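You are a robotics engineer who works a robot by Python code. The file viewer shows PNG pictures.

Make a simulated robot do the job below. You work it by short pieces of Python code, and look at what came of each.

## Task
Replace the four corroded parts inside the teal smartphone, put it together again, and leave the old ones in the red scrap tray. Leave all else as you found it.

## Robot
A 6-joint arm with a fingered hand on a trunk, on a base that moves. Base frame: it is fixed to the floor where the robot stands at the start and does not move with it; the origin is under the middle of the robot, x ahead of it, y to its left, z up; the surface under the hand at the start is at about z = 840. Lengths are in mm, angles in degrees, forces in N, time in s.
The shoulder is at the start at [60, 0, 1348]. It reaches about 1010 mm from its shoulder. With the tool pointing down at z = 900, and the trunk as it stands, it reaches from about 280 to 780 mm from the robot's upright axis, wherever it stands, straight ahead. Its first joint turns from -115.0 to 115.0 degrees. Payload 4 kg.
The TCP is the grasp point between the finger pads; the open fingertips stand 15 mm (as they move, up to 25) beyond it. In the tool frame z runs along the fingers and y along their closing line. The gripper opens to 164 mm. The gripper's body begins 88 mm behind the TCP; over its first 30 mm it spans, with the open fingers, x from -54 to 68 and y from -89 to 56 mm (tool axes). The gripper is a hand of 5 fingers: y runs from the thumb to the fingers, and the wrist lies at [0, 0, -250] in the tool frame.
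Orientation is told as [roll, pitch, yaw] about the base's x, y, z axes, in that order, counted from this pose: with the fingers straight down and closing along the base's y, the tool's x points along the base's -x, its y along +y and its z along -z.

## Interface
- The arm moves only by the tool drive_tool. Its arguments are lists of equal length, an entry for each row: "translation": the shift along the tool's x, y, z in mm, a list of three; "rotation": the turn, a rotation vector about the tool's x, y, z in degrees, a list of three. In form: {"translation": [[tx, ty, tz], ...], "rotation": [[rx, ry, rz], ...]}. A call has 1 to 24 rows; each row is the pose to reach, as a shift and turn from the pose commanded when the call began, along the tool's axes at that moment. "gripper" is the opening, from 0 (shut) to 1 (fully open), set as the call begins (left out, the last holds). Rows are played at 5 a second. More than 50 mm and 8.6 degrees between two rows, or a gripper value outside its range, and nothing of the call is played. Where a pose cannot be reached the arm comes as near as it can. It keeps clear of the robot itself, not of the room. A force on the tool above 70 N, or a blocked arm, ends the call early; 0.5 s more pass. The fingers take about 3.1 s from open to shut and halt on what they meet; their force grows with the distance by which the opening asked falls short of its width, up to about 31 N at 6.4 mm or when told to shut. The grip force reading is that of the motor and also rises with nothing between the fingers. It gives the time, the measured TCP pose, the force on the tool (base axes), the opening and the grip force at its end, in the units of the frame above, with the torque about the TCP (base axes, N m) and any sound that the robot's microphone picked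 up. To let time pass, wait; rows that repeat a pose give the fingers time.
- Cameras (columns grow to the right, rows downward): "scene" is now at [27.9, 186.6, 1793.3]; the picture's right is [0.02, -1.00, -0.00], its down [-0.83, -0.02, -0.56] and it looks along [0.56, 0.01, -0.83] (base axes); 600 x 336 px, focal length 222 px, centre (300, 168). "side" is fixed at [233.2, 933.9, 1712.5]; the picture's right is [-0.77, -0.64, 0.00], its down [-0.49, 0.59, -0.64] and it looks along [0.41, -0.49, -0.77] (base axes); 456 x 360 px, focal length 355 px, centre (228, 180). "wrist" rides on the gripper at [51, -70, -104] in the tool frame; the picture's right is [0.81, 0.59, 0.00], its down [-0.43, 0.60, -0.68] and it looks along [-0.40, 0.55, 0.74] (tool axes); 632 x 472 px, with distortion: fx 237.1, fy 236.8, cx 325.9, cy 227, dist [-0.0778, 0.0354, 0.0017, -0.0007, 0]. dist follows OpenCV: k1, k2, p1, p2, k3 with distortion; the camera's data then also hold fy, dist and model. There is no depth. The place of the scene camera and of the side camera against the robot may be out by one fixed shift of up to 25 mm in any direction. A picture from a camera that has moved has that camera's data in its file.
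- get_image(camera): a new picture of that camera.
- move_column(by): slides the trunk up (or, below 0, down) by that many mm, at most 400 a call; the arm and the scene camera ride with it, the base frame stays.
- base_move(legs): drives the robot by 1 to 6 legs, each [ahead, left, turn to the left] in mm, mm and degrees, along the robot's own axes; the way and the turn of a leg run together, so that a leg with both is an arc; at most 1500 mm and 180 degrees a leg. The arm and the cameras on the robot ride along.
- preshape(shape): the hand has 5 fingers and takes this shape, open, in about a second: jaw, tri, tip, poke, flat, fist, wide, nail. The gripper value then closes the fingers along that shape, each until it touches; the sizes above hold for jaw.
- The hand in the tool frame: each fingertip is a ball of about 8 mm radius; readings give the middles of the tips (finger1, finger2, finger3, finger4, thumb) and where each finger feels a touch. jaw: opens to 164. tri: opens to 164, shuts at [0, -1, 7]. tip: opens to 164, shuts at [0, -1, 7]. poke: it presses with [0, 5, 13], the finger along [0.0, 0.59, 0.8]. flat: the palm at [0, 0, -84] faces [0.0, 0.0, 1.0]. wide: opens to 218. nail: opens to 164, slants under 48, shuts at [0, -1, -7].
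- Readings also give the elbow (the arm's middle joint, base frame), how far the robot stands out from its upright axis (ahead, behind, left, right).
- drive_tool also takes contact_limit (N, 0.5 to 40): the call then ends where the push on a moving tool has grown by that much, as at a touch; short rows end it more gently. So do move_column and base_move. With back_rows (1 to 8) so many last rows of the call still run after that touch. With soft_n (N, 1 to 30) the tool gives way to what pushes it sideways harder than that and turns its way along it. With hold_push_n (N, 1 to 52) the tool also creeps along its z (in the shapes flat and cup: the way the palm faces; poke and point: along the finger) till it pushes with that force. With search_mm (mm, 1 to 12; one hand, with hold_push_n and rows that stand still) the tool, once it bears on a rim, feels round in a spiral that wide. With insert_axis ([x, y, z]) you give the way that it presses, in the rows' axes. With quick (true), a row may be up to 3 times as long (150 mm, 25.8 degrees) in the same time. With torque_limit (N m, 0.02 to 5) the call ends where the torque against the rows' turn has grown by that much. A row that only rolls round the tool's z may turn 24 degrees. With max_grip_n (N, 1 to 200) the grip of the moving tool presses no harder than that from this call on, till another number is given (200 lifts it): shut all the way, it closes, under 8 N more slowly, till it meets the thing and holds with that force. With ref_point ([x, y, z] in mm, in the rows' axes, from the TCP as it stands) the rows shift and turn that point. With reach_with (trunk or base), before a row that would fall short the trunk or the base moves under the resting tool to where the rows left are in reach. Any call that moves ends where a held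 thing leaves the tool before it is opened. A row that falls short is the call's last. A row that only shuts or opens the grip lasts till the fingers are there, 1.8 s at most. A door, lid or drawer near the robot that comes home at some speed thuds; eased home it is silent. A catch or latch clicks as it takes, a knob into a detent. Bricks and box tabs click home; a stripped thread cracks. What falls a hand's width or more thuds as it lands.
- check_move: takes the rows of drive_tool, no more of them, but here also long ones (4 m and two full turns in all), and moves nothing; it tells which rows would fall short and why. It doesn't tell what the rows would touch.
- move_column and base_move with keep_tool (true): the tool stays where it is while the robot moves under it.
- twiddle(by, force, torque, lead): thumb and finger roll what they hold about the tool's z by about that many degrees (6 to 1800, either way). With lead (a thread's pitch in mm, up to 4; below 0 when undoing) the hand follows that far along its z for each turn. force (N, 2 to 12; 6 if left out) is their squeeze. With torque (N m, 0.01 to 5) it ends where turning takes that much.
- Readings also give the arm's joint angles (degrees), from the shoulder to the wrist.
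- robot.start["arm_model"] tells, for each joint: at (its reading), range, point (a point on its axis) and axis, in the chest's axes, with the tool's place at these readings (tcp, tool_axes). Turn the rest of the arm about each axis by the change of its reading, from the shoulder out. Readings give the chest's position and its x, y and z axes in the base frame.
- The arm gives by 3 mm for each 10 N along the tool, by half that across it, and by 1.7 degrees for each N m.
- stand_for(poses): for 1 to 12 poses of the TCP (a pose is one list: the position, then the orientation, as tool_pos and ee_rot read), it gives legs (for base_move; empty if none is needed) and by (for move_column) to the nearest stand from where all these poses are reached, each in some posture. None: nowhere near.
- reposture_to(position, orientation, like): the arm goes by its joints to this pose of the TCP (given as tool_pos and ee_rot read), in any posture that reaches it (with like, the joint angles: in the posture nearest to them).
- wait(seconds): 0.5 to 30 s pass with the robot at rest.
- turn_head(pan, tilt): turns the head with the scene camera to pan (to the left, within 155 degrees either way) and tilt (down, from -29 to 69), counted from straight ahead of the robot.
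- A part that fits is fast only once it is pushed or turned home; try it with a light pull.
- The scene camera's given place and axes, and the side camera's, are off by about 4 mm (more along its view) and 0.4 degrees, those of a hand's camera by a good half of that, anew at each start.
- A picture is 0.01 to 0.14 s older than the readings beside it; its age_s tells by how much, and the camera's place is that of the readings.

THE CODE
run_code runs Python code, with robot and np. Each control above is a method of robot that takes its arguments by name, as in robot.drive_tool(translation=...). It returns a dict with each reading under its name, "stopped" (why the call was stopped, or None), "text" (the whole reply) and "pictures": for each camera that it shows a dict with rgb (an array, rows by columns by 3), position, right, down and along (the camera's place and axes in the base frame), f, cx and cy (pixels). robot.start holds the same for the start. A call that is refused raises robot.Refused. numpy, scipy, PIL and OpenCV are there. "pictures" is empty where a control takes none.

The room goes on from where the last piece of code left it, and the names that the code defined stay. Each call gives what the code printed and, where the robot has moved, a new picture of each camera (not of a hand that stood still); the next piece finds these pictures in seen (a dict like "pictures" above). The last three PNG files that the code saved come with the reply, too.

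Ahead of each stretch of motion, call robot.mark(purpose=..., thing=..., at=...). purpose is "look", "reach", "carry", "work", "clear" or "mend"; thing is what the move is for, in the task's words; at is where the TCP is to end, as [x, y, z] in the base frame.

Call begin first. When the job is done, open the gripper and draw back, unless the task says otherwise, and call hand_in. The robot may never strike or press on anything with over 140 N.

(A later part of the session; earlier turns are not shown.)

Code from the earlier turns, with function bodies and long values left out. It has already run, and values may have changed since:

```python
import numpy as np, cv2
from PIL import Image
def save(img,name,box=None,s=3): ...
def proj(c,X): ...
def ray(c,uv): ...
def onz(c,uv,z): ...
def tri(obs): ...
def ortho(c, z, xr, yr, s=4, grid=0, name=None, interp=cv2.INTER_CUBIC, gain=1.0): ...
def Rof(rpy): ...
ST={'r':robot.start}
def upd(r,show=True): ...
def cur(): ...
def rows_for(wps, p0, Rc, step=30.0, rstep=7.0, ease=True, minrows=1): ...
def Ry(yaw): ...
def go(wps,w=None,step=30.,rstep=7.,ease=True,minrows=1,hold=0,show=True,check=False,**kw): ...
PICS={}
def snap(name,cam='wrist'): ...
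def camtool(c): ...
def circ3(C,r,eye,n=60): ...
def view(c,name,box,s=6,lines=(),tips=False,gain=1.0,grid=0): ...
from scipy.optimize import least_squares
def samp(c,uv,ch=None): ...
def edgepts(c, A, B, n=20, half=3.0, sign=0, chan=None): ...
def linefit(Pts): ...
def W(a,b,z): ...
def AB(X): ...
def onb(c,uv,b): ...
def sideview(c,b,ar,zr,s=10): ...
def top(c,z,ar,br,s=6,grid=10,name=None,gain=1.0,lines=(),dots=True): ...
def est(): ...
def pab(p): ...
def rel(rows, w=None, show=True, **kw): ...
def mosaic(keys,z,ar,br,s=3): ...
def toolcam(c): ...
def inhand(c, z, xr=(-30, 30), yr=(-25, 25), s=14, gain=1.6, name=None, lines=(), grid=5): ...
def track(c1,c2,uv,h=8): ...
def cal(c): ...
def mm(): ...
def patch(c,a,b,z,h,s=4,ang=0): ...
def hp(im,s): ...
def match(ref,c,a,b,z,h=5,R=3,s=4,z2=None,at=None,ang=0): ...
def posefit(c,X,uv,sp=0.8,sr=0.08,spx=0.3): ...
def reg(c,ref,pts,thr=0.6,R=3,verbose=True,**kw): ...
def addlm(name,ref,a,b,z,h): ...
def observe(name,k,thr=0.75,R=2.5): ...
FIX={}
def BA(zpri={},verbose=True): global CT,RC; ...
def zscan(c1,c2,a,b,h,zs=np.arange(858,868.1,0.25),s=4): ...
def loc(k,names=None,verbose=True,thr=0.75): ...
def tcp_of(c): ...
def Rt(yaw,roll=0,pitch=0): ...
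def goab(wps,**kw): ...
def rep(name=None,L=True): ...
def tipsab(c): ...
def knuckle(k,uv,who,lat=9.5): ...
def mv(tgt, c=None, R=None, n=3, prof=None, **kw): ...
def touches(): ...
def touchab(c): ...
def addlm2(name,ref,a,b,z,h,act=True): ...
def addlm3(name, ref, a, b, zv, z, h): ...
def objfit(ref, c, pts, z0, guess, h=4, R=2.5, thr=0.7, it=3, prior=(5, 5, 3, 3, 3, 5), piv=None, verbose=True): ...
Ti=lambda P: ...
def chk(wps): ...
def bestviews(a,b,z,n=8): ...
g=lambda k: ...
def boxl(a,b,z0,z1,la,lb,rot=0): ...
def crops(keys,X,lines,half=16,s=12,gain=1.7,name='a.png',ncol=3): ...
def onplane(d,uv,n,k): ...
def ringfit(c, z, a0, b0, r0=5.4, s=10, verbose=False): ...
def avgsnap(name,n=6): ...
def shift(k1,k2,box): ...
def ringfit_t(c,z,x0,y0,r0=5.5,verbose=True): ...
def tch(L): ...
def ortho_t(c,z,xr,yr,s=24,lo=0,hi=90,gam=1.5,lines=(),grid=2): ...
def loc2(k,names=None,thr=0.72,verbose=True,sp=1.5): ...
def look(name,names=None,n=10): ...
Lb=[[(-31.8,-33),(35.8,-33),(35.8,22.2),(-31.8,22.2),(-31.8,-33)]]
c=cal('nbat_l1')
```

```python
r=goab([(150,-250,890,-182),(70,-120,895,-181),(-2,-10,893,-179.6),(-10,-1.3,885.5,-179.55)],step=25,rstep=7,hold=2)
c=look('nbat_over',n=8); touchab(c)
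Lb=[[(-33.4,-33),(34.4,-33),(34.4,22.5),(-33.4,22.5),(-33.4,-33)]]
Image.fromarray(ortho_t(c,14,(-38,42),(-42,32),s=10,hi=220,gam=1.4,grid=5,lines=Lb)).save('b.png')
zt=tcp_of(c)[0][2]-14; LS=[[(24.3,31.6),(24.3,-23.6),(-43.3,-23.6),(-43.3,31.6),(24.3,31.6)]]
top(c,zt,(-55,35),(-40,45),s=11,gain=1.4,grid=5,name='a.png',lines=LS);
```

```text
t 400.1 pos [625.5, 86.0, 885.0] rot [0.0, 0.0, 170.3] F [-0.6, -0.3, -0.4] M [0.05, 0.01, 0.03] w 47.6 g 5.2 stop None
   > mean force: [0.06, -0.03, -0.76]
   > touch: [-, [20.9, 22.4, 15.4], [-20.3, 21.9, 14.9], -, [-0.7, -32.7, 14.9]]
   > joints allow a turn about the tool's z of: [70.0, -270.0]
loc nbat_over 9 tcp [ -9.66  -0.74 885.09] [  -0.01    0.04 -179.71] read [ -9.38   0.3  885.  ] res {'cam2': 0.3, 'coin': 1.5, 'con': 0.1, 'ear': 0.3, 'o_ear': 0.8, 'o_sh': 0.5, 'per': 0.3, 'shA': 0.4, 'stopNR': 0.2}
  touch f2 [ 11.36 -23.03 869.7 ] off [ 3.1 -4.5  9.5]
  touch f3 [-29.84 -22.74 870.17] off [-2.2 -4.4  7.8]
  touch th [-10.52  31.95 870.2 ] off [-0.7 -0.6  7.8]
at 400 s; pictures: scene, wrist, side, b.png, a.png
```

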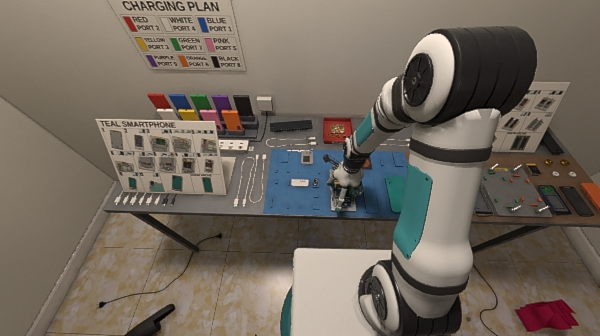

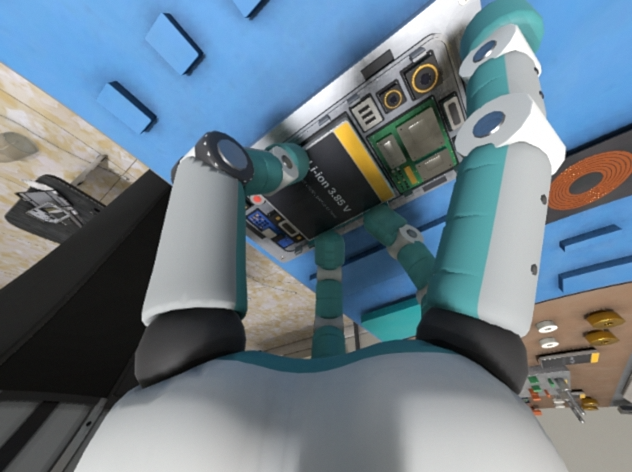

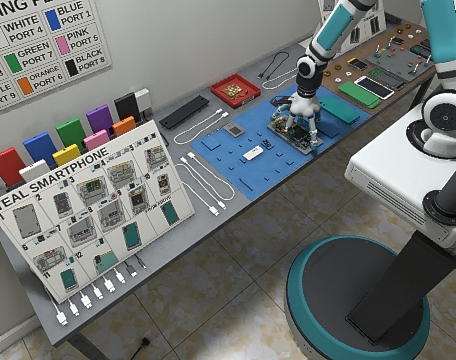

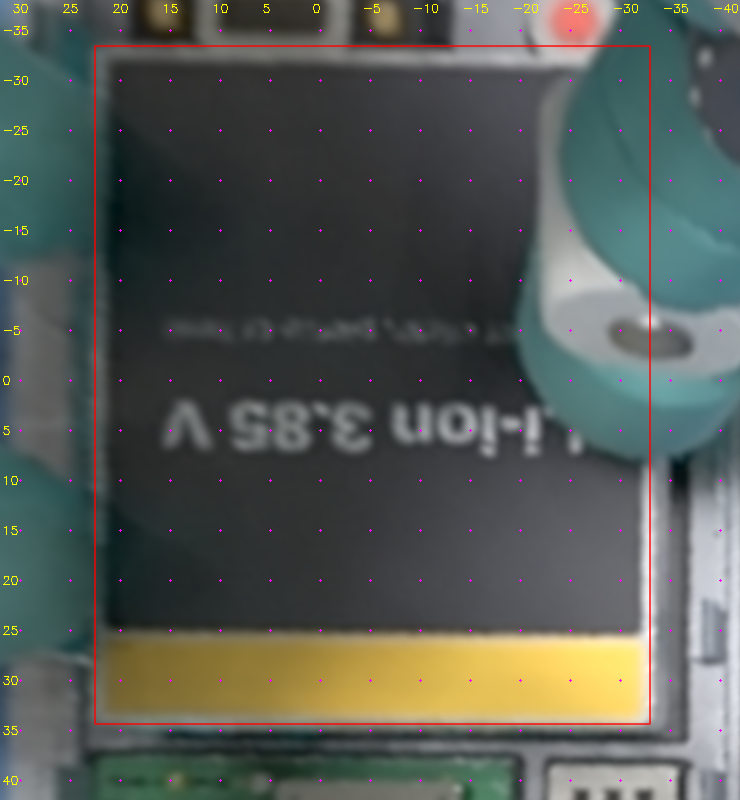

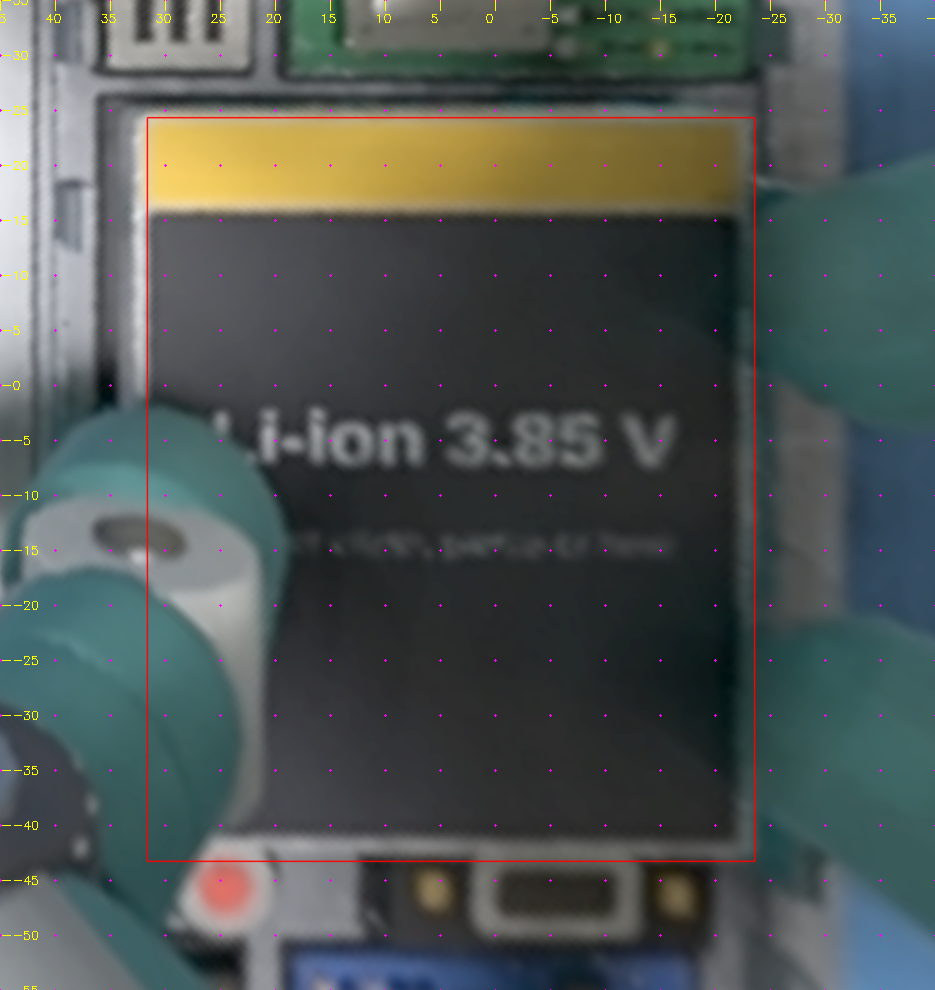

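```python
def edge(c,z,p0,p1,h=1.6,n=25,kind='step',ch=(1,1,1),sign=0,verbose=True):
    # fit a straight edge near the segment p0-p1 (a,b) on height z; returns its two ends
    img=c.get('rgbf',c['rgb']).astype(np.float32)@np.array(ch,np.float32)
    p0=np.array(p0,float); p1=np.array(p1,float); u=(p1-p0)/np.linalg.norm(p1-p0); v=np.array([-u[1],u[0]])
    T=np.linspace(0,1,n); S=np.arange(-h,h+1e-6,0.05); O=[]
    for t in T:
        pr=0
        for dt in (-0.6,0,0.6):
            X=np.array([W(*(p0+(p1-p0)*t+u*dt+v*s),z) for s in S]); uv=proj(c,X).astype(np.float32)
            from scipy.ndimage import map_coordinates
            x0,y0=np.floor(uv.min(0)).astype(int)-5; x1,y1=np.ceil(uv.max(0)).astype(int)+5
            pr=pr+map_coordinates(img[y0:y1,x0:x1],[uv[:,1]-.5-y0,uv[:,0]-.5-x0],order=3)
        if kind=='step': gq=np.gradient(pr); gq=gq*sign if sign else np.abs(gq)
        else: gq=-pr+np.interp(S,[S[0],S[-1]],[pr[0],pr[-1]]); gq=gq*(-1 if kind=='bright' else 1)
        i=gq.argmax(); w=np.clip(gq-0.5*gq[i],0,None); w[np.abs(S-S[i])>0.8]=0; O.append((w*S).sum()/max(w.sum(),1e-9))
    O=np.array(O); o=least_squares(lambda x:x[0]+(x[1]-x[0])*T-O,[0,0],loss='cauchy',f_scale=0.1)
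    e0,e1=p0+v*o.x[0],p1+v*o.x[1]; ang=np.degrees((o.x[1]-o.x[0])/np.linalg.norm(p1-p0))
    if verbose: print('edge',e0.round(2),e1.round(2),'ang %.2f'%ang,'sd %.2f'%np.std(o.fun))
    return e0,e1,ang
c=FIX['nbat_over']
print('new band'); edge(c,zt,(15.8,29),(15.8,-19))
print('new right inner'); edge(c,zt,(-40,-22),(22,-22),h=1.0)
print('new near inner'); edge(c,zt,(-41.2,20),(-41.2,-20),h=1.0)
print('rim far'); edge(c,858,(24.9,30),(24.9,5),kind='dark',h=1.0)
print('rim left'); edge(c,858,(5,32.3),(22,32.3),kind='dark',h=1.0)
print('board edge'); edge(c,858,(26.3,12),(26.3,-28),kind='dark',h=1.0)
print('old'); 
for k in ['in2','bat_above']:
    edge(g(k),862.9,(15.2,29),(15.2,-19),h=1.0,ch=(0,1,0)); edge(g(k),862.9,(24.3,29),(24.3,-19),h=1.0); edge(g(k),862.9,(-5,31.6),(22,31.6),h=1.0); edge(g(k),862.9,(-25,-23.6),(22,-23.6),h=1.0)
print('in3 rim'); 
edge(g('in3'),858,(-42,32.3),(22,32.3),kind='dark',h=1.2); edge(g('in3'),858,(-42,-24.3),(22,-24.3),kind='dark',h=1.2); edge(g('in3'),858,(24.6,30),(24.6,-22),kind='dark',h=1.0); edge(g('in3'),858,(-44,30),(-44,-22),kind='dark',h=1.0);
```

```text
new band
edge [15.85 29.  ] [ 15.56 -19.  ] ang -0.34 sd 0.03
new right inner
edge [-40.   -22.06] [ 22.   -22.22] ang -0.14 sd 0.22
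new near inner
edge [-41.07  20.  ] [-41.61 -20.  ] ang -0.78 sd 0.05
rim far
edge [24.65 30.  ] [24.51  5.  ] ang -0.32 sd 0.03
rim left
edge [ 5.   32.24] [22.   32.22] ang -0.05 sd 0.03
board edge
edge [26.56 12.  ] [ 26.25 -28.  ] ang -0.44 sd 0.06
old
edge [15.17 29.  ] [ 14.89 -19.  ] ang -0.33 sd 0.30
edge [23.85 29.  ] [ 24.05 -19.  ] ang 0.24 sd 0.42
edge [-5.  31.5] [22.   31.47] ang -0.06 sd 0.20
edge [-25.   -24.02] [ 22.   -24.06] ang -0.04 sd 0.27
edge [15.14 29.  ] [ 14.98 -19.  ] ang -0.19 sd 0.20
edge [23.89 29.  ] [ 24.07 -19.  ] ang 0.22 sd 0.25
edge [-5.   31.45] [22.   31.46] ang 0.03 sd 0.40
edge [-25.   -24.04] [ 22.   -23.85] ang 0.22 sd 0.23
in3 rim
edge [-42.    32.27] [22.   32.14] ang -0.12 sd 0.04
edge [-42.  -24.8] [ 22.   -24.84] ang -0.04 sd 0.06
edge [24.5 30. ] [ 24.57 -22.  ] ang 0.08 sd 0.04
edge [-44.18  30.  ] [-44.17 -22.  ] ang 0.01 sd 0.03
at 400 s; pictures: none, as the robot has not moved
```

```python
r=rel([(-0.4,-0.5,-2.2),(-0.65,-0.8,-4.6),(-0.65,-0.8,-6.0),(-0.65,-0.8,-6.0),(-0.65,-0.8,-6.0)])
c=look('nbat_low',n=6); touchab(c)
LS=[[(24.0,31.5),(24.0,-24),(-43.7,-24),(-43.7,31.5),(24.0,31.5)]]
zt=tcp_of(c)[0][2]-14
top(c,zt,(-55,35),(-40,45),s=11,gain=1.4,grid=5,name='a.png',lines=LS)
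edge(c,zt,(15.2,29),(15.2,-19)); edge(c,zt,(-40,-22.8),(22,-22.8),h=1.0); edge(c,zt,(0,30.6),(13,30.6),h=1.0); edge(FIX['nbat_over'],871.09,(0,31.4),(13,31.4),h=1.0);
```

```text
t 401.1 pos [622.4, 85.6, 879.2] rot [0.0, 0.1, 170.3] F [-0.8, 0.1, 0.8] M [-0.04, 0.04, 0.01] w 47.6 g 5.0 stop None
   > mean force: [0.36, -0.3, -0.12]
   > touch: [-, [21.4, 23.4, 15.3], [-20.3, 21.8, 15.5], -, [-0.9, -33.0, 14.4]]
   > joints allow a turn about the tool's z of: [70.0, -270.0]
loc nbat_low 9 tcp [-11.    -1.18 879.9 ] [  -0.01    0.14 -179.74] read [-12.36  -0.64 879.2 ] res {'cam2': 0.2, 'coin': 0.7, 'con': 0.1, 'ear': 0.4, 'o_ear': 1.0, 'o_sh': 0.4, 'per': 0.2, 'shA': 0.4, 'stopNR': 0.1}
  touch f2 [ 10.55 -24.48 864.65] off [ 3.6 -3.5  9.4]
  touch f3 [-31.16 -23.07 864.34] off [-4.2 -4.6  9. ]
  touch th [-12.01  31.81 865.5 ] off [-0.9 -0.9  7.3]
edge [14.55 29.  ] [ 14.25 -19.  ] ang -0.36 sd 0.03
edge [-40.   -22.52] [ 22.   -22.76] ang -0.22 sd 0.34
edge [ 0.   31.13] [13.   31.13] ang -0.02 sd 0.02
edge [ 0.  31.6] [13.   31.61] ang 0.05 sd 0.02
at 401 s; pictures: scene, wrist, side, a.png
```

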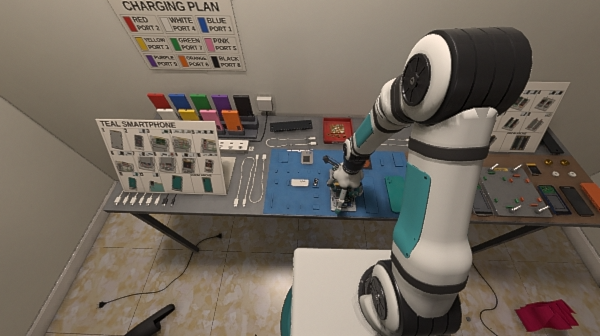

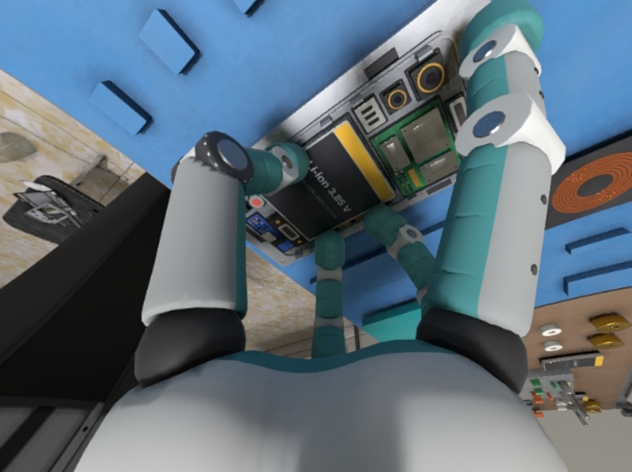

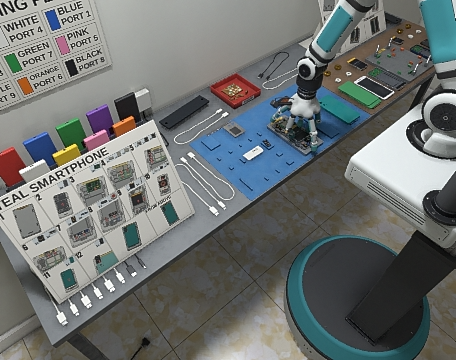

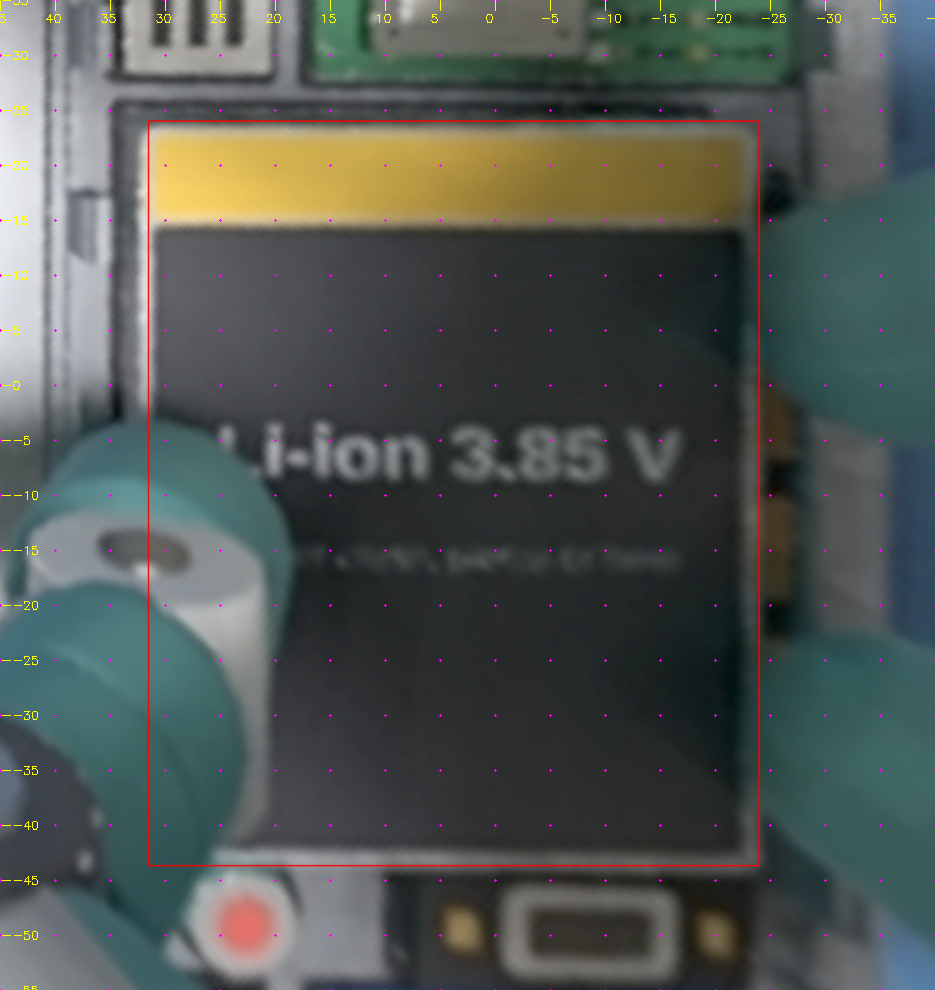

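```python
robot.mark(purpose='work',thing='new battery (press home)',at=W(-10.4,-1.5,877).tolist())
r=rel([(0.4,-0.2,-0.8),(0.55,-0.3,-1.7),(0.55,-0.3,-2.5),(0.55,-0.3,-2.9),(0.55,-0.3,-2.9),(0.55,-0.3,-2.9)])
c=look('nbat_in',n=4); touchab(c)
zt=tcp_of(c)[0][2]-14
top(c,zt,(-55,35),(-40,45),s=11,gain=1.4,grid=5,name='a.png',lines=LS)
edge(c,zt,(15.2,29),(15.2,-19)); edge(c,zt,(-40,-22.8),(22,-22.8),h=1.0); edge(c,zt,(0,30.8),(13,30.8),h=1.0);
```

```text
t 402.4 pos [623.9, 84.6, 876.1] rot [0.0, 0.0, 170.4] F [-0.1, 2.6, 3.3] M [0.23, 0.01, 0.01] w 47.8 g 5.6 stop None
   > mean force: [-0.24, 2.51, 3.01]
   > touch: [-, [19.7, 21.7, 15.3], [-20.0, 22.3, 14.3], -, [-0.9, -32.7, 14.9]]
   > joints allow a turn about the tool's z of: [70.0, -270.0]
   > heard: snap
loc nbat_in 9 tcp [-10.41  -1.83 877.16] [  -0.01    0.04 -179.72] read [-10.71  -1.36 876.1 ] res {'cam2': 0.2, 'coin': 0.8, 'con': 0.1, 'ear': 0.5, 'o_ear': 1.0, 'o_sh': 0.5, 'per': 0.2, 'shA': 0.5, 'stopNR': 0.1}
  touch f2 [  9.41 -23.43 861.88] off [ 2.2 -4.4  9.9]
  touch f3 [-30.29 -24.22 862.85] off [-2.3 -3.8  7.7]
  touch th [-11.45  30.87 862.27] off [-0.9 -0.6  7.8]
edge [14.96 29.  ] [ 14.82 -19.  ] ang -0.17 sd 0.04
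edge [-40.   -22.64] [ 22.   -22.59] ang 0.05 sd 0.50
edge [ 0.   30.58] [13.   30.71] ang 0.55 sd 0.50
at 402 s; pictures: scene, wrist, side, a.png
```

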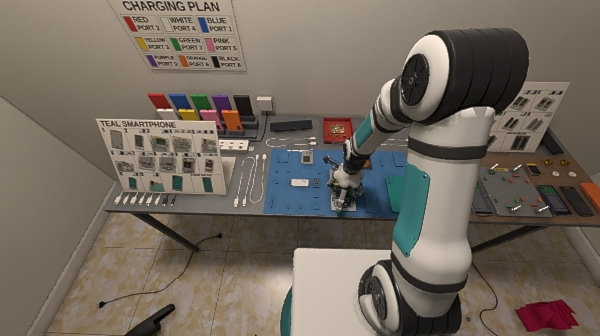

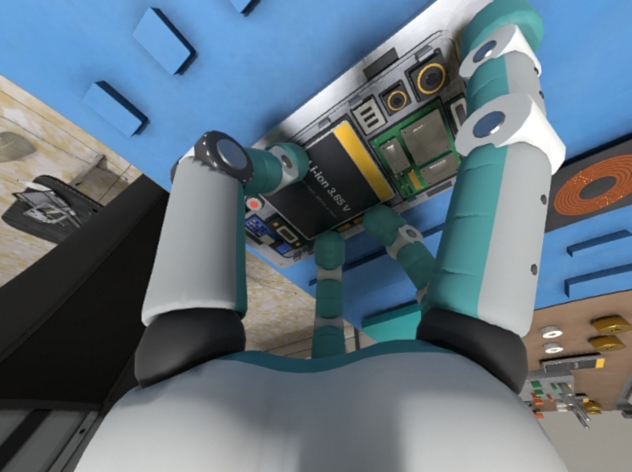

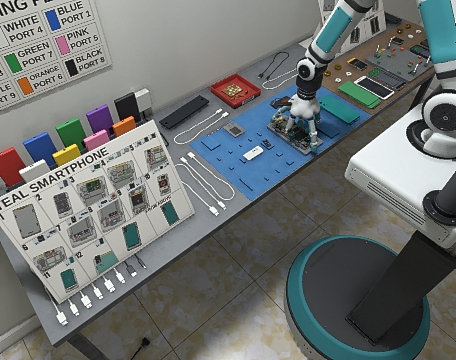

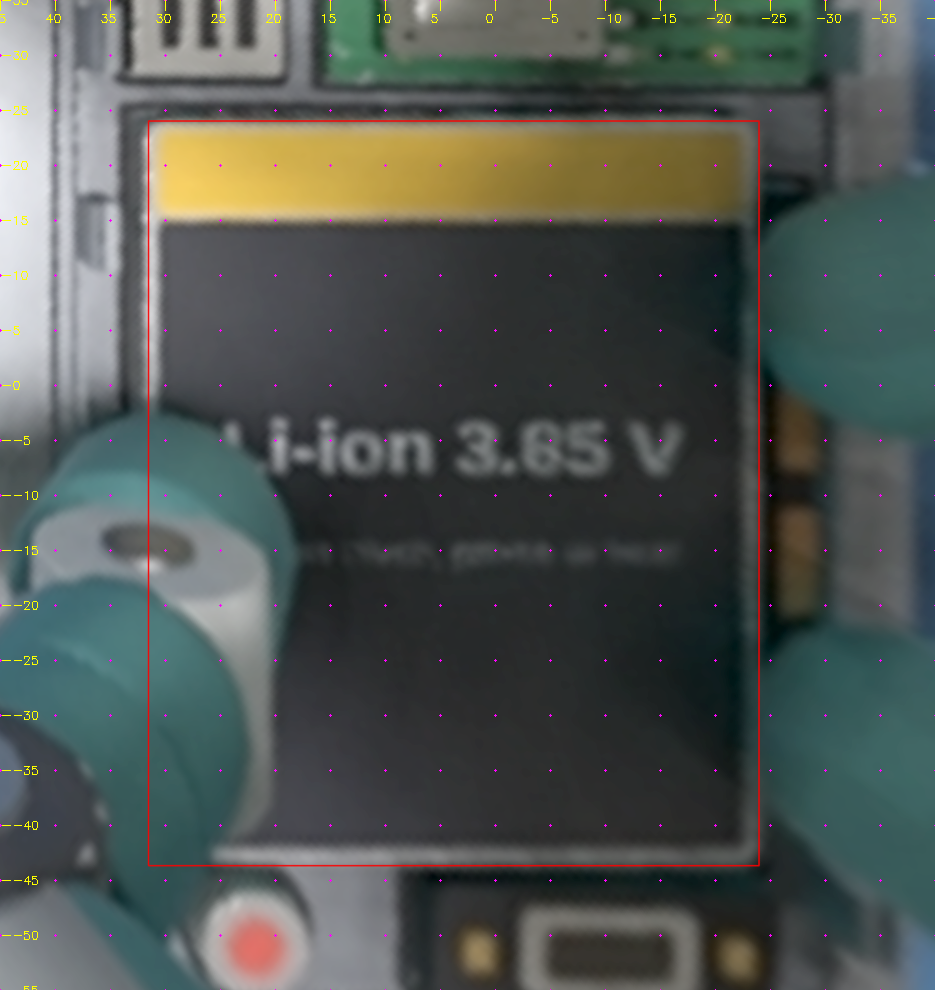

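```python
robot.mark(purpose='work',thing='new battery (light pull check)',at=W(-10.4,-1.5,879.5).tolist())
r=rel([(0,0.3,1.0),(0,0.4,2.0),(0,0.4,2.8),(0,0.4,2.8),(0,0.4,2.8)],w=44,max_grip_n=2)
c=look('nbat_pull',n=2); touchab(c); edge(c,863.1,(15.2,29),(15.2,-19))
for k in ['coil5_touch','coil5_grip','coil5_up','coil_overpad','coil_onpad','coil_parked']: print(k,*tcp_of(g(k)),pab(np.array(PICS[k]['tool_pos'])),np.array(PICS[k]['tips'])[[1,2,4]].tolist())
ims=[ortho_t(cal('coil_onpad'),14.5,(-42,42),(-45,35),s=8,hi=220,gam=1.4,grid=5),top(g('coil_parked'),849,(97,181),(-148,-68),s=8,gain=1.3,grid=10)]
Image.fromarray(np.hstack(ims)).save('a.png')
top(g('in3'),864.2,(-55,35),(-45,45),s=10,gain=1.3,grid=5,name='b.png');
```

```text
t 403.8 pos [623.5, 83.8, 879.6] rot [0.3, 0.1, 170.3] F [-0.3, -0.2, -0.2] M [-0.04, 0.01, -0.01] w 46.6 g 2.5 stop stopped in row 5: the held thing left the tool; the commanded pose is now the measured one
   > mean force: [-0.35, 0.18, 0.16]
   > joints allow a turn about the tool's z of: [70.0, -270.0]
   > stopped in row 5: the held thing left the tool; the commanded pose is now the measured one
loc nbat_pull 12 tcp [-10.41  -2.14 879.66] [   0.29    0.1  -179.72] read [-10.96  -2.22 879.6 ] res {'cam2': 0.3, 'coin': 0.9, 'con': 0.0, 'ear': 0.1, 'lab1': 0.2, 'lab2': 0.5, 'labC': 0.3, 'o_ear': 1.0, 'o_sh': 0.5, 'per': 0.3, 'shA': 0.4, 'stopNR': 0.1}
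edge [14.94 29.  ] [ 14.81 -19.  ] ang -0.15 sd 0.04
coil5_touch [-10.22 -15.43 879.35] [   1.19   -0.1  -177.82] [-11.16 -15.46 879.6 ] [[24.8, 32.9, 7.2], [-24.4, 33.6, 6.7], [0.6, -41.2, 7.3]]
coil5_grip [-10.33 -14.42 878.96] [   1.19   -0.1  -177.82] [-11.61 -14.01 878.8 ] [[21.9, 31.4, 6.4], [-21.7, 30.8, 6.2], [0.5, -39.3, 6.3]]
coil5_up [-11.68 -15.26 891.67] [   1.2    -0.11 -177.84] [-11.68 -15.35 891.8 ] [[21.9, 31.4, 6.4], [-21.7, 30.8, 6.2], [0.5, -39.3, 6.3]]
coil_overpad [ 146.65 -108.75  869.4 ] [  0.1   -0.5  -89.95] [ 146.65 -108.75  869.4 ] [[21.9, 31.4, 6.4], [-21.7, 30.8, 6.2], [0.5, -39.3, 6.3]]
coil_onpad [ 143.87 -107.41  863.9 ] [  0.1   -0.4  -90.05] [ 143.87 -107.41  863.9 ] [[21.9, 31.4, 6.4], [-21.7, 30.8, 6.2], [0.5, -39.3, 6.3]]
coil_parked [ 143.45 -106.78  886.9 ] [  0.2   -0.5  -90.05] [ 143.45 -106.78  886.9 ] [[26.2, 36.3, 6.6], [-26.6, 35.9, 7.0], [0.1, -44.9, 6.0]]
at 404 s; pictures: scene, wrist, side, a.png, b.png
```

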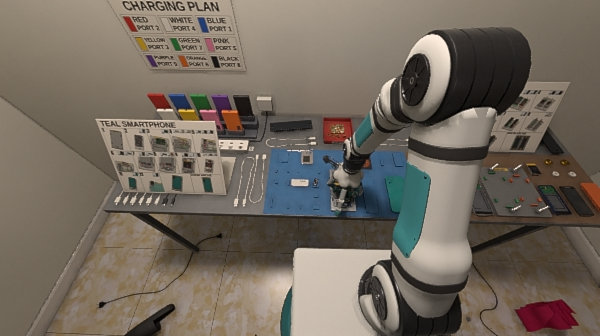

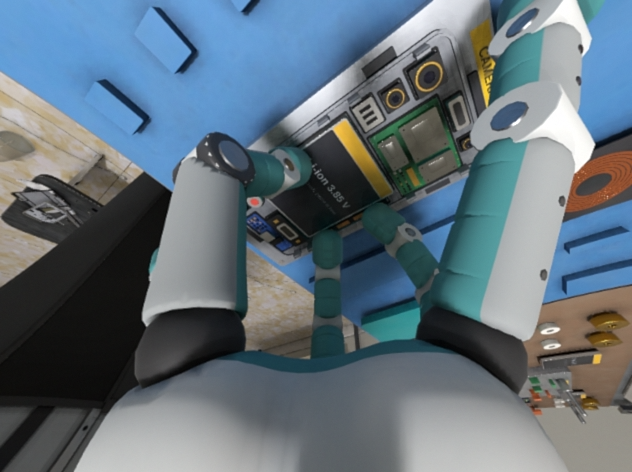

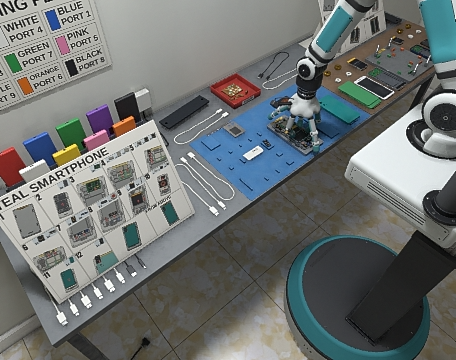

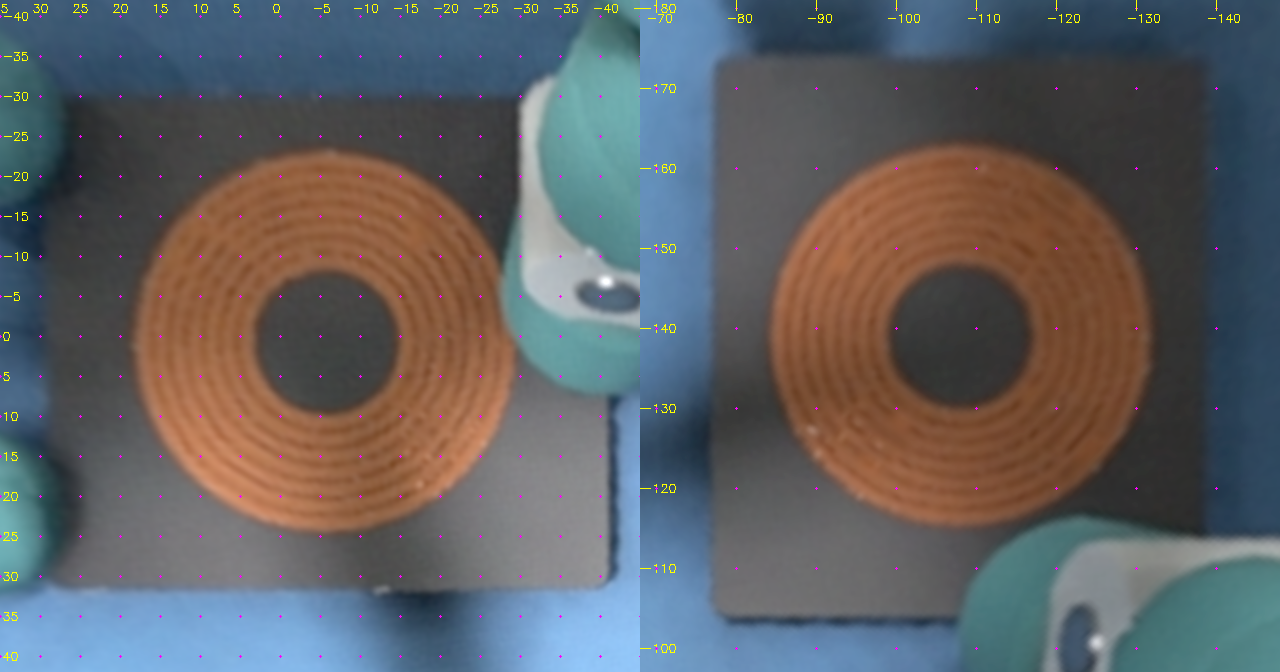

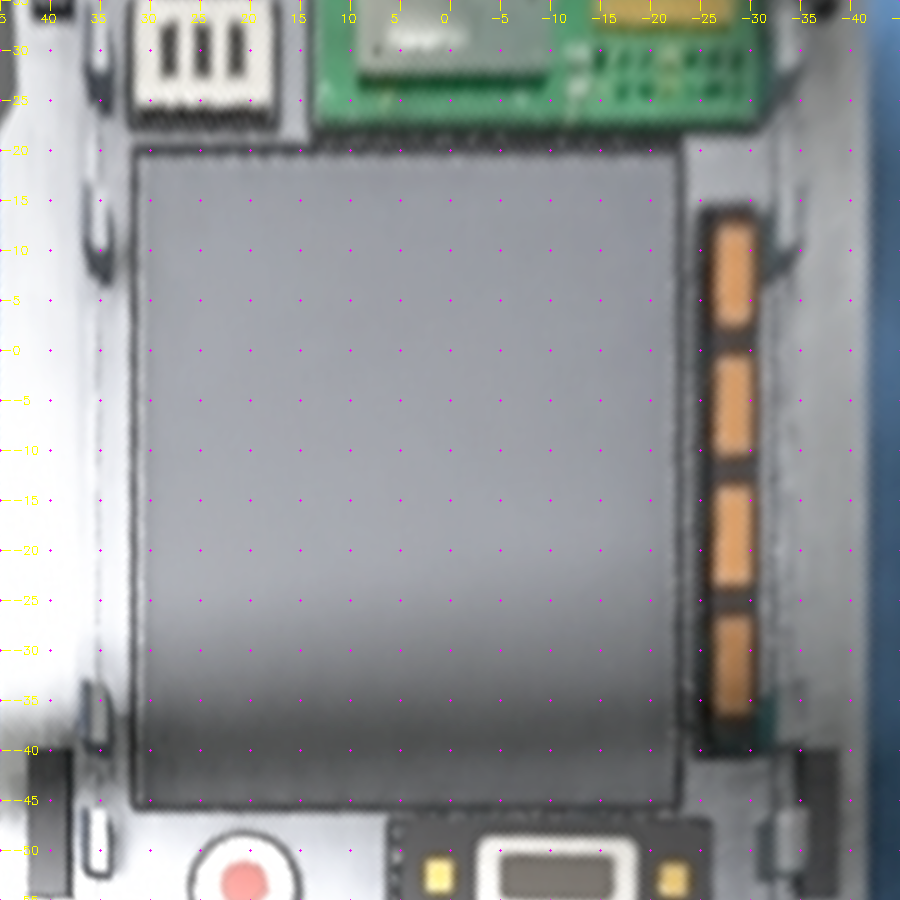

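```python
robot.mark(purpose='reach',thing='coil plate',at=W(139,-102.4,863.5).tolist())
r=goab([(-8,-4,888,-172),(60,-50,893,-95),(130,-98,884,-12),(139,-102.4,874,0)],w=58,max_grip_n=200,step=30,rstep=8.3,ease=False,hold=1)
c=look('coil6_above',n=4); print(tipsab(c))
top(c,849,(95,185),(-150,-65),s=9,gain=1.4,grid=5,name='a.png');
```

```text
t 408.7 pos [754.6, -41.9, 874.7] rot [0.3, -0.1, -9.9] F [-0.1, 1.4, 0.0] M [0.02, 0.01, -0.01] w 57.0 g 0.1 stop None
   > joints allow a turn about the tool's z of: [270.0, -70.0]
loc2: too few []
[[  27.14 -140.17  885.81]
 [ 117.89  -72.84  868.32]
 [ 160.79  -72.92  867.79]
 [ 253.24 -138.87  885.31]
 [ 140.67 -139.78  868.11]]
at 409 s; pictures: scene, wrist, side, a.png
```

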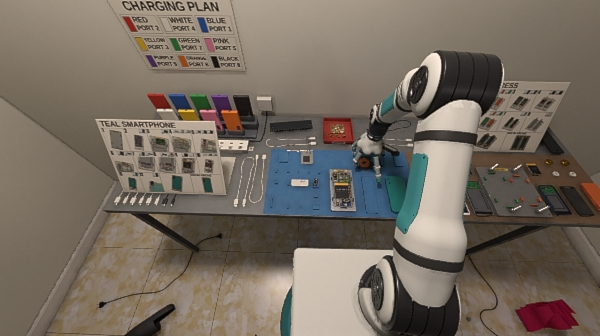

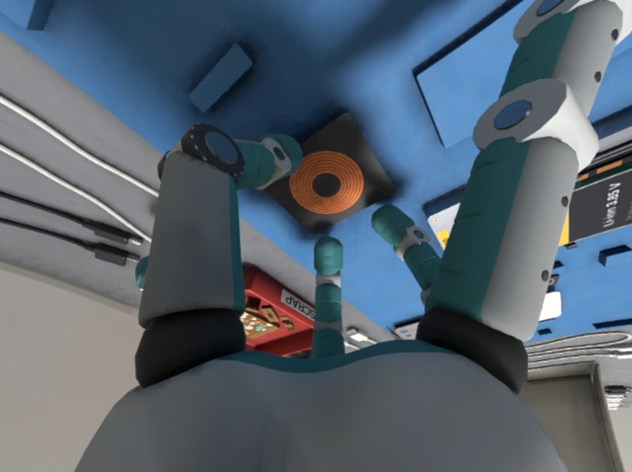

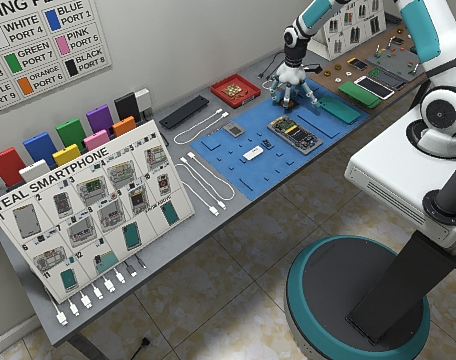

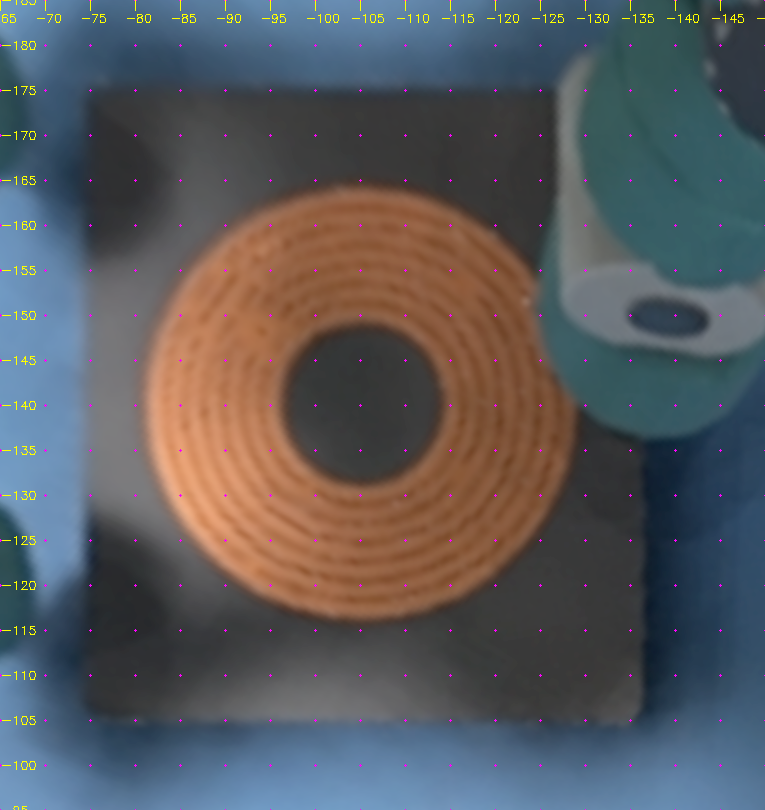

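```python
def circfit(c,z,a0,b0,r0,sign,tool=False,h=1.5,verbose=True,ch=(1,0,-1)):
    d=toolcam(c) if tool else c; img=c.get('rgbf',c['rgb']).astype(np.float32)@np.array(ch,np.float32)
    mk=(lambda a,b:np.array([a,b,z])) if tool else (lambda a,b:W(a,b,z))
    for it in range(2):
        P=[];G=[]
        for t in np.radians(np.arange(0,360,5)):
            rr=np.arange(r0-h,r0+h+.01,0.05); uv=proj(d,np.array([mk(a0+q*np.cos(t),b0+q*np.sin(t)) for q in rr])).astype(np.float32)
            v=cv2.remap(img,uv[None,:,0]-.5,uv[None,:,1]-.5,cv2.INTER_CUBIC)[0]; v=np.convolve(v,np.ones(5)/5,'same'); gq=np.gradient(v)*sign; gq[:4]=0; gq[-4:]=0
            i=gq.argmax(); w=np.clip(gq-0.5*gq[i],0,None); w[np.abs(rr-rr[i])>0.8]=0
            if gq[i]>0: q=(w*rr).sum()/w.sum(); P.append((a0+q*np.cos(t),b0+q*np.sin(t))); G.append(gq[i])
        P=np.array(P); G=np.array(G); P=P[G>0.4*np.median(G)]
        o=least_squares(lambda x:np.hypot(P[:,0]-x[0],P[:,1]-x[1])-x[2],[a0,b0,r0],loss='cauchy',f_scale=0.1); a0,b0,r0=o.x
    if verbose: print('circ',len(P),o.x.round(2),'mad',np.median(np.abs(o.fun)).round(2))
    return o.x
circfit(cal('coil_onpad'),14.7,0.6,-5.9,23.7,-1,tool=True); circfit(cal('coil6_above'),25,-0.5,-2.5,23.8,-1,tool=True)
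r=rel([(0,1.5,-3.5),(0,2.6,-7),(0,2.6,-9.2),(0,2.6,-10.4),(0,2.6,-10.4),(0,2.6,-10.4)])
avgsnap('coil6_touch',4); c=cal('coil6_touch'); touchab(c); print(mm(),ST['r']['fingertips'])
circfit(c,14.7,0,-5.6,23.7,-1,tool=True)
Lc=[[(-35,-36.3),(35,-36.3),(35,25),(-35,25),(-35,-36.3)]]
Image.fromarray(ortho_t(c,14.7,(-42,42),(-45,35),s=9,hi=220,gam=1.4,grid=5,lines=Lc)).save('a.png')
```

```text
circ 72 [ 0.69 -5.68 23.74] mad 0.08
circ 70 [ 0.26 -2.59 23.72] mad 0.06
t 410.0 pos [754.4, -39.0, 863.2] rot [0.2, -0.2, -10.0] F [0.5, 0.4, 1.6] M [-0.09, 0.01, -0.03] w 57.3 g 0.1 stop None
   > mean force: [-0.3, -0.4, 2.01]
   > touch: [-, -, -, -, [-0.2, -36.9, 14.2]]
   > joints allow a turn about the tool's z of: [270.0, -70.0]
  touch th [ 139.64 -137.14  848.87] off [ 0.3 -0.2  7.8]
[ 139.36 -100.29  863.2 ] [[113.0, -36.7, -11.5], [22.1, 30.3, 6.5], [-20.8, 30.1, 7.1], [-113.1, -36.0, -10.6], [-0.5, -36.7, 6.4]]
circ 68 [-0.29 -5.55 23.94] mad 0.17
at 410 s; pictures: scene, wrist, side, a.png
```

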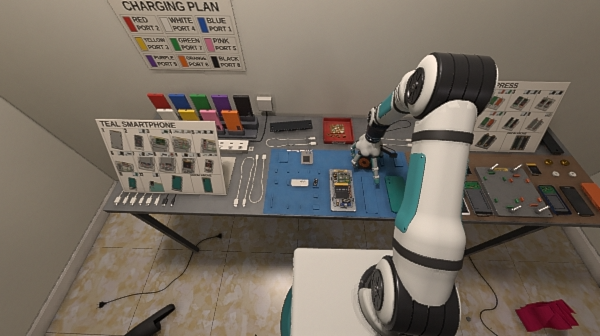

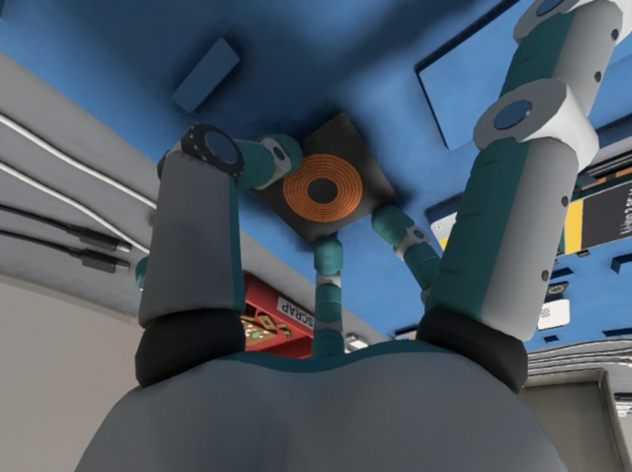

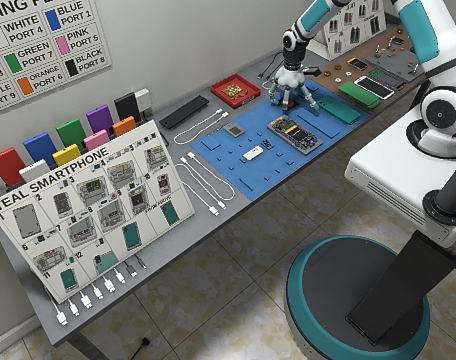

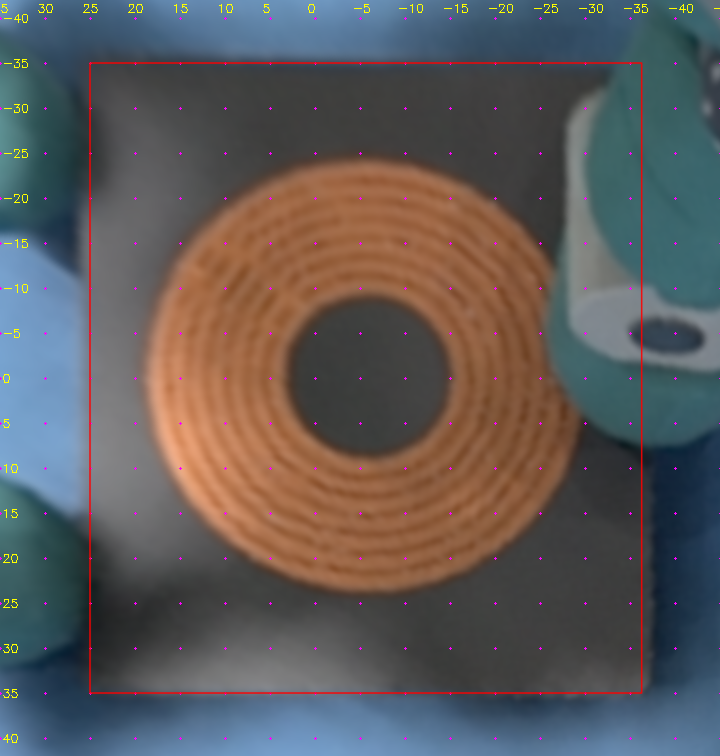

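```python
r=rel([(0,0,-0.2),(0,0,-0.4)]+[(0,0,-0.4)]*3,w=44,max_grip_n=4.5)
avgsnap('coil6_grip',2); c=cal('coil6_grip'); touchab(c); print(mm(),ST['r']['fingertips'])
if 51<r['width']<57 and r['grasp_force']>3:
    robot.mark(purpose='carry',thing='coil plate',at=W(-4.6,0.6,880).tolist())
    r=rel([(0,0,2),(0,0,6),(0,0,11),(0,0,11),(0,0,11)]); avgsnap('coil6_l1',4); c=cal('coil6_l1'); touchab(c)
circfit(c,14.7,0,-5.6,23.7,-1,tool=True)
Image.fromarray(ortho_t(c,14.7,(-42,42),(-45,35),s=9,hi=220,gam=1.4,grid=5,lines=Lc)).save('a.png')
```

```text
t 411.4 pos [754.2, -39.4, 863.0] rot [0.1, -0.1, -10.0] F [-0.2, 0.2, 2.2] M [-0.05, -0.01, 0.0] w 51.8 g 4.8 stop None
   > mean force: [0.11, -0.06, 2.39]
   > touch: [-, [21.0, 23.3, 14.2], [-20.8, 23.7, 13.7], -, [-2.6, -36.2, 14.1]]
   > joints allow a turn about the tool's z of: [270.0, -70.0]
  touch f2 [118.24 -77.41 848.8 ] off [ 3.5 -3.7  8.2]
  touch f3 [160.03 -76.98 849.38] off [-1.6 -3.6  7.7]
  touch th [ 141.89 -136.89  848.84] off [-2.1 -1.9  7. ]
[ 139.23 -100.72  863.  ] [[103.9, -33.6, -3.5], [17.5, 27.0, 6.0], [-19.2, 27.3, 6.0], [-101.2, -32.9, -1.1], [-0.5, -34.3, 7.1]]
t 412.5 pos [754.8, -38.9, 874.9] rot [0.2, -0.2, -10.0] F [-0.7, -0.4, 0.6] M [-0.03, -0.01, 0.02] w 51.5 g 4.1 stop None
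   > mean force: [-0.15, 0.39, 0.39]
   > touch: [-, [19.8, 24.1, 13.6], [-20.7, 24.6, 14.7], -, [3.0, -37.4, 14.0]]
   > joints allow a turn about the tool's z of: [270.0, -70.0]
  touch f2 [119.96 -75.99 861.32] off [ 2.3 -2.9  7.6]
  touch f3 [160.46 -75.45 860.36] off [-1.5 -2.7  8.7]
  touch th [ 136.82 -137.48  860.76] off [ 3.5 -3.1  6.9]
circ 62 [-0.29 -6.31 23.78] mad 0.07
at 413 s; pictures: scene, wrist, side, a.png
```

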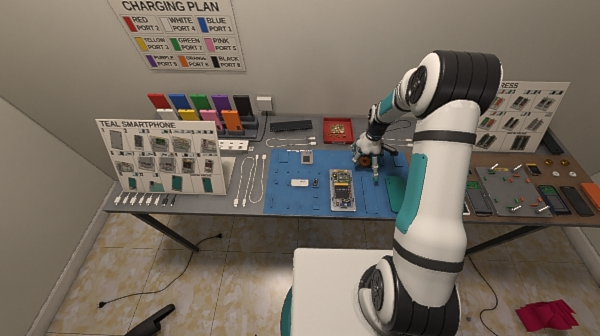

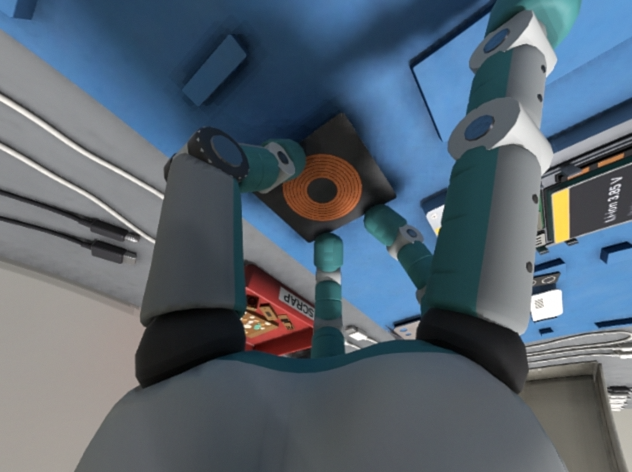

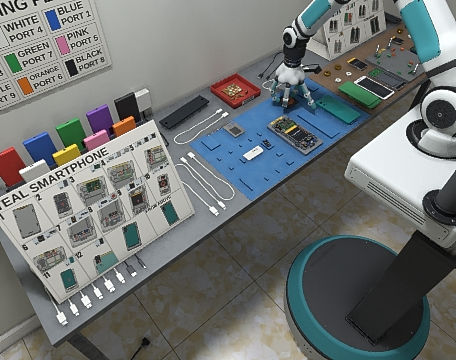

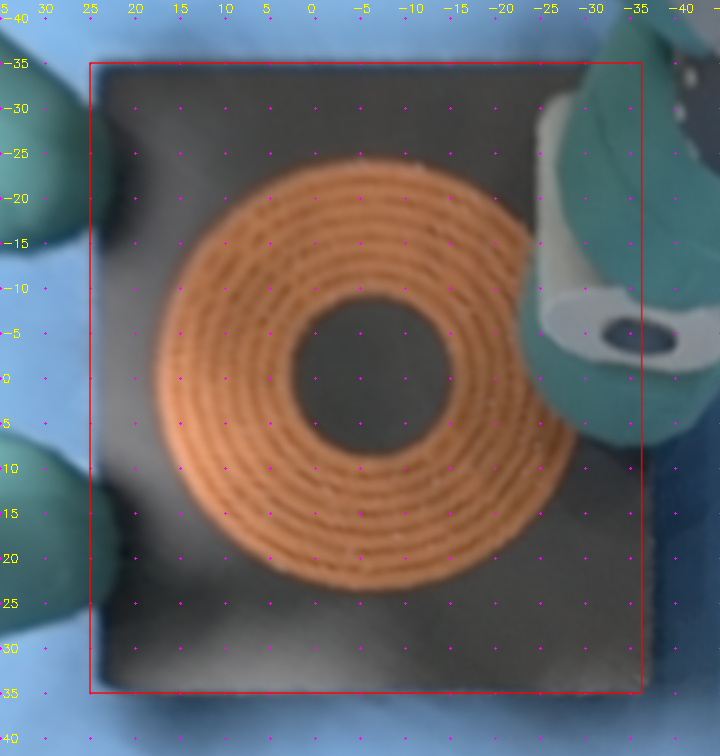

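```python
obs=[]
for k in ['in1a','in1b','coil_above','coil_down']:
    try:
        x=circfit(g(k),865.3,-10.2,0.6,23.7,-1); print(k,pab(g(k)['position']), k in FIX); obs.append((g(k),proj(g(k),W(x[0],x[1],865.3))))
    except Exception as e: print(k,e)
X,res=tri(obs); print(pab(X),res)
r=goab([(125,-92,888,-8),(60,-45,892,-48),(2,-3,890,-86),(-3.9,0.9,885,-90)],step=25,rstep=7,hold=2)
c=look('coil6_over',n=6); touchab(c)
zt=tcp_of(c)[0][2]-14.6; circfit(c,14.7,0,-6.3,23.7,-1,tool=True); circfit(c,zt,-10.2,0.6,23.7,-1)
LC=[[(20.4,35.6),(20.4,-34.3),(-40.9,-34.3),(-40.9,35.6),(20.4,35.6)]]
top(c,zt,(-55,35),(-45,45),s=10,gain=1.4,grid=5,name='a.png',lines=LC);
```

```text
circ 65 [-10.43   0.61  23.47] mad 0.13
in1a [ -53.55 -115.75 1000.82] True
circ 72 [-10.34   0.6   23.41] mad 0.04
in1b [ -48.16  -66.42 1000.06] True
circ 72 [-10.37   0.69  23.42] mad 0.04
coil_above [-62.87 -49.46 989.08] True
circ 72 [-10.44   0.63  23.36] mad 0.04
coil_down [-63.29 -50.95 973.24] True
[-10.35   0.7  865.18] [array([-0.1,  0. ]), array([0.1, 0. ]), array([ 0. , -0.1]), array([-0.,  0.])]
t 416.4 pos [630.1, 85.5, 883.3] rot [0.0, -0.1, -99.9] F [0.6, 0.2, -0.5] M [0.02, 0.03, 0.02] w 51.5 g 4.3 stop None
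   > mean force: [-0.11, -0.11, -0.21]
   > touch: [-, [19.8, 23.9, 14.6], [-20.6, 23.8, 14.5], -, [2.7, -36.3, 14.3]]
   > joints allow a turn about the tool's z of: [160.0, -180.0]
loc coil6_over 9 tcp [ -5.18   1.11 883.6 ] [ -0.01  -0.09 -89.79] read [ -4.76   0.61 883.3 ] res {'coin2': 0.6, 'fcam': 0.1, 'jack': 1.5, 'o_ear': 1.2, 'o_sh': 0.6, 'shA': 0.7, 'stopLb': 0.4, 'stopNL': 0.8, 'stopNR': 0.5}
  touch f2 [ 18.64  20.97 868.96] off [ 2.3 -3.1  8.6]
  touch f3 [ 18.69 -19.43 869.13] off [-1.4 -3.5  8.5]
  touch th [-41.49   3.65 869.3 ] off [ 3.2 -2.   7.2]
circ 62 [-0.34 -6.29 23.79] mad 0.08
circ 62 [-11.54   0.75  23.79] mad 0.07
at 416 s; pictures: scene, wrist, side, a.png
```

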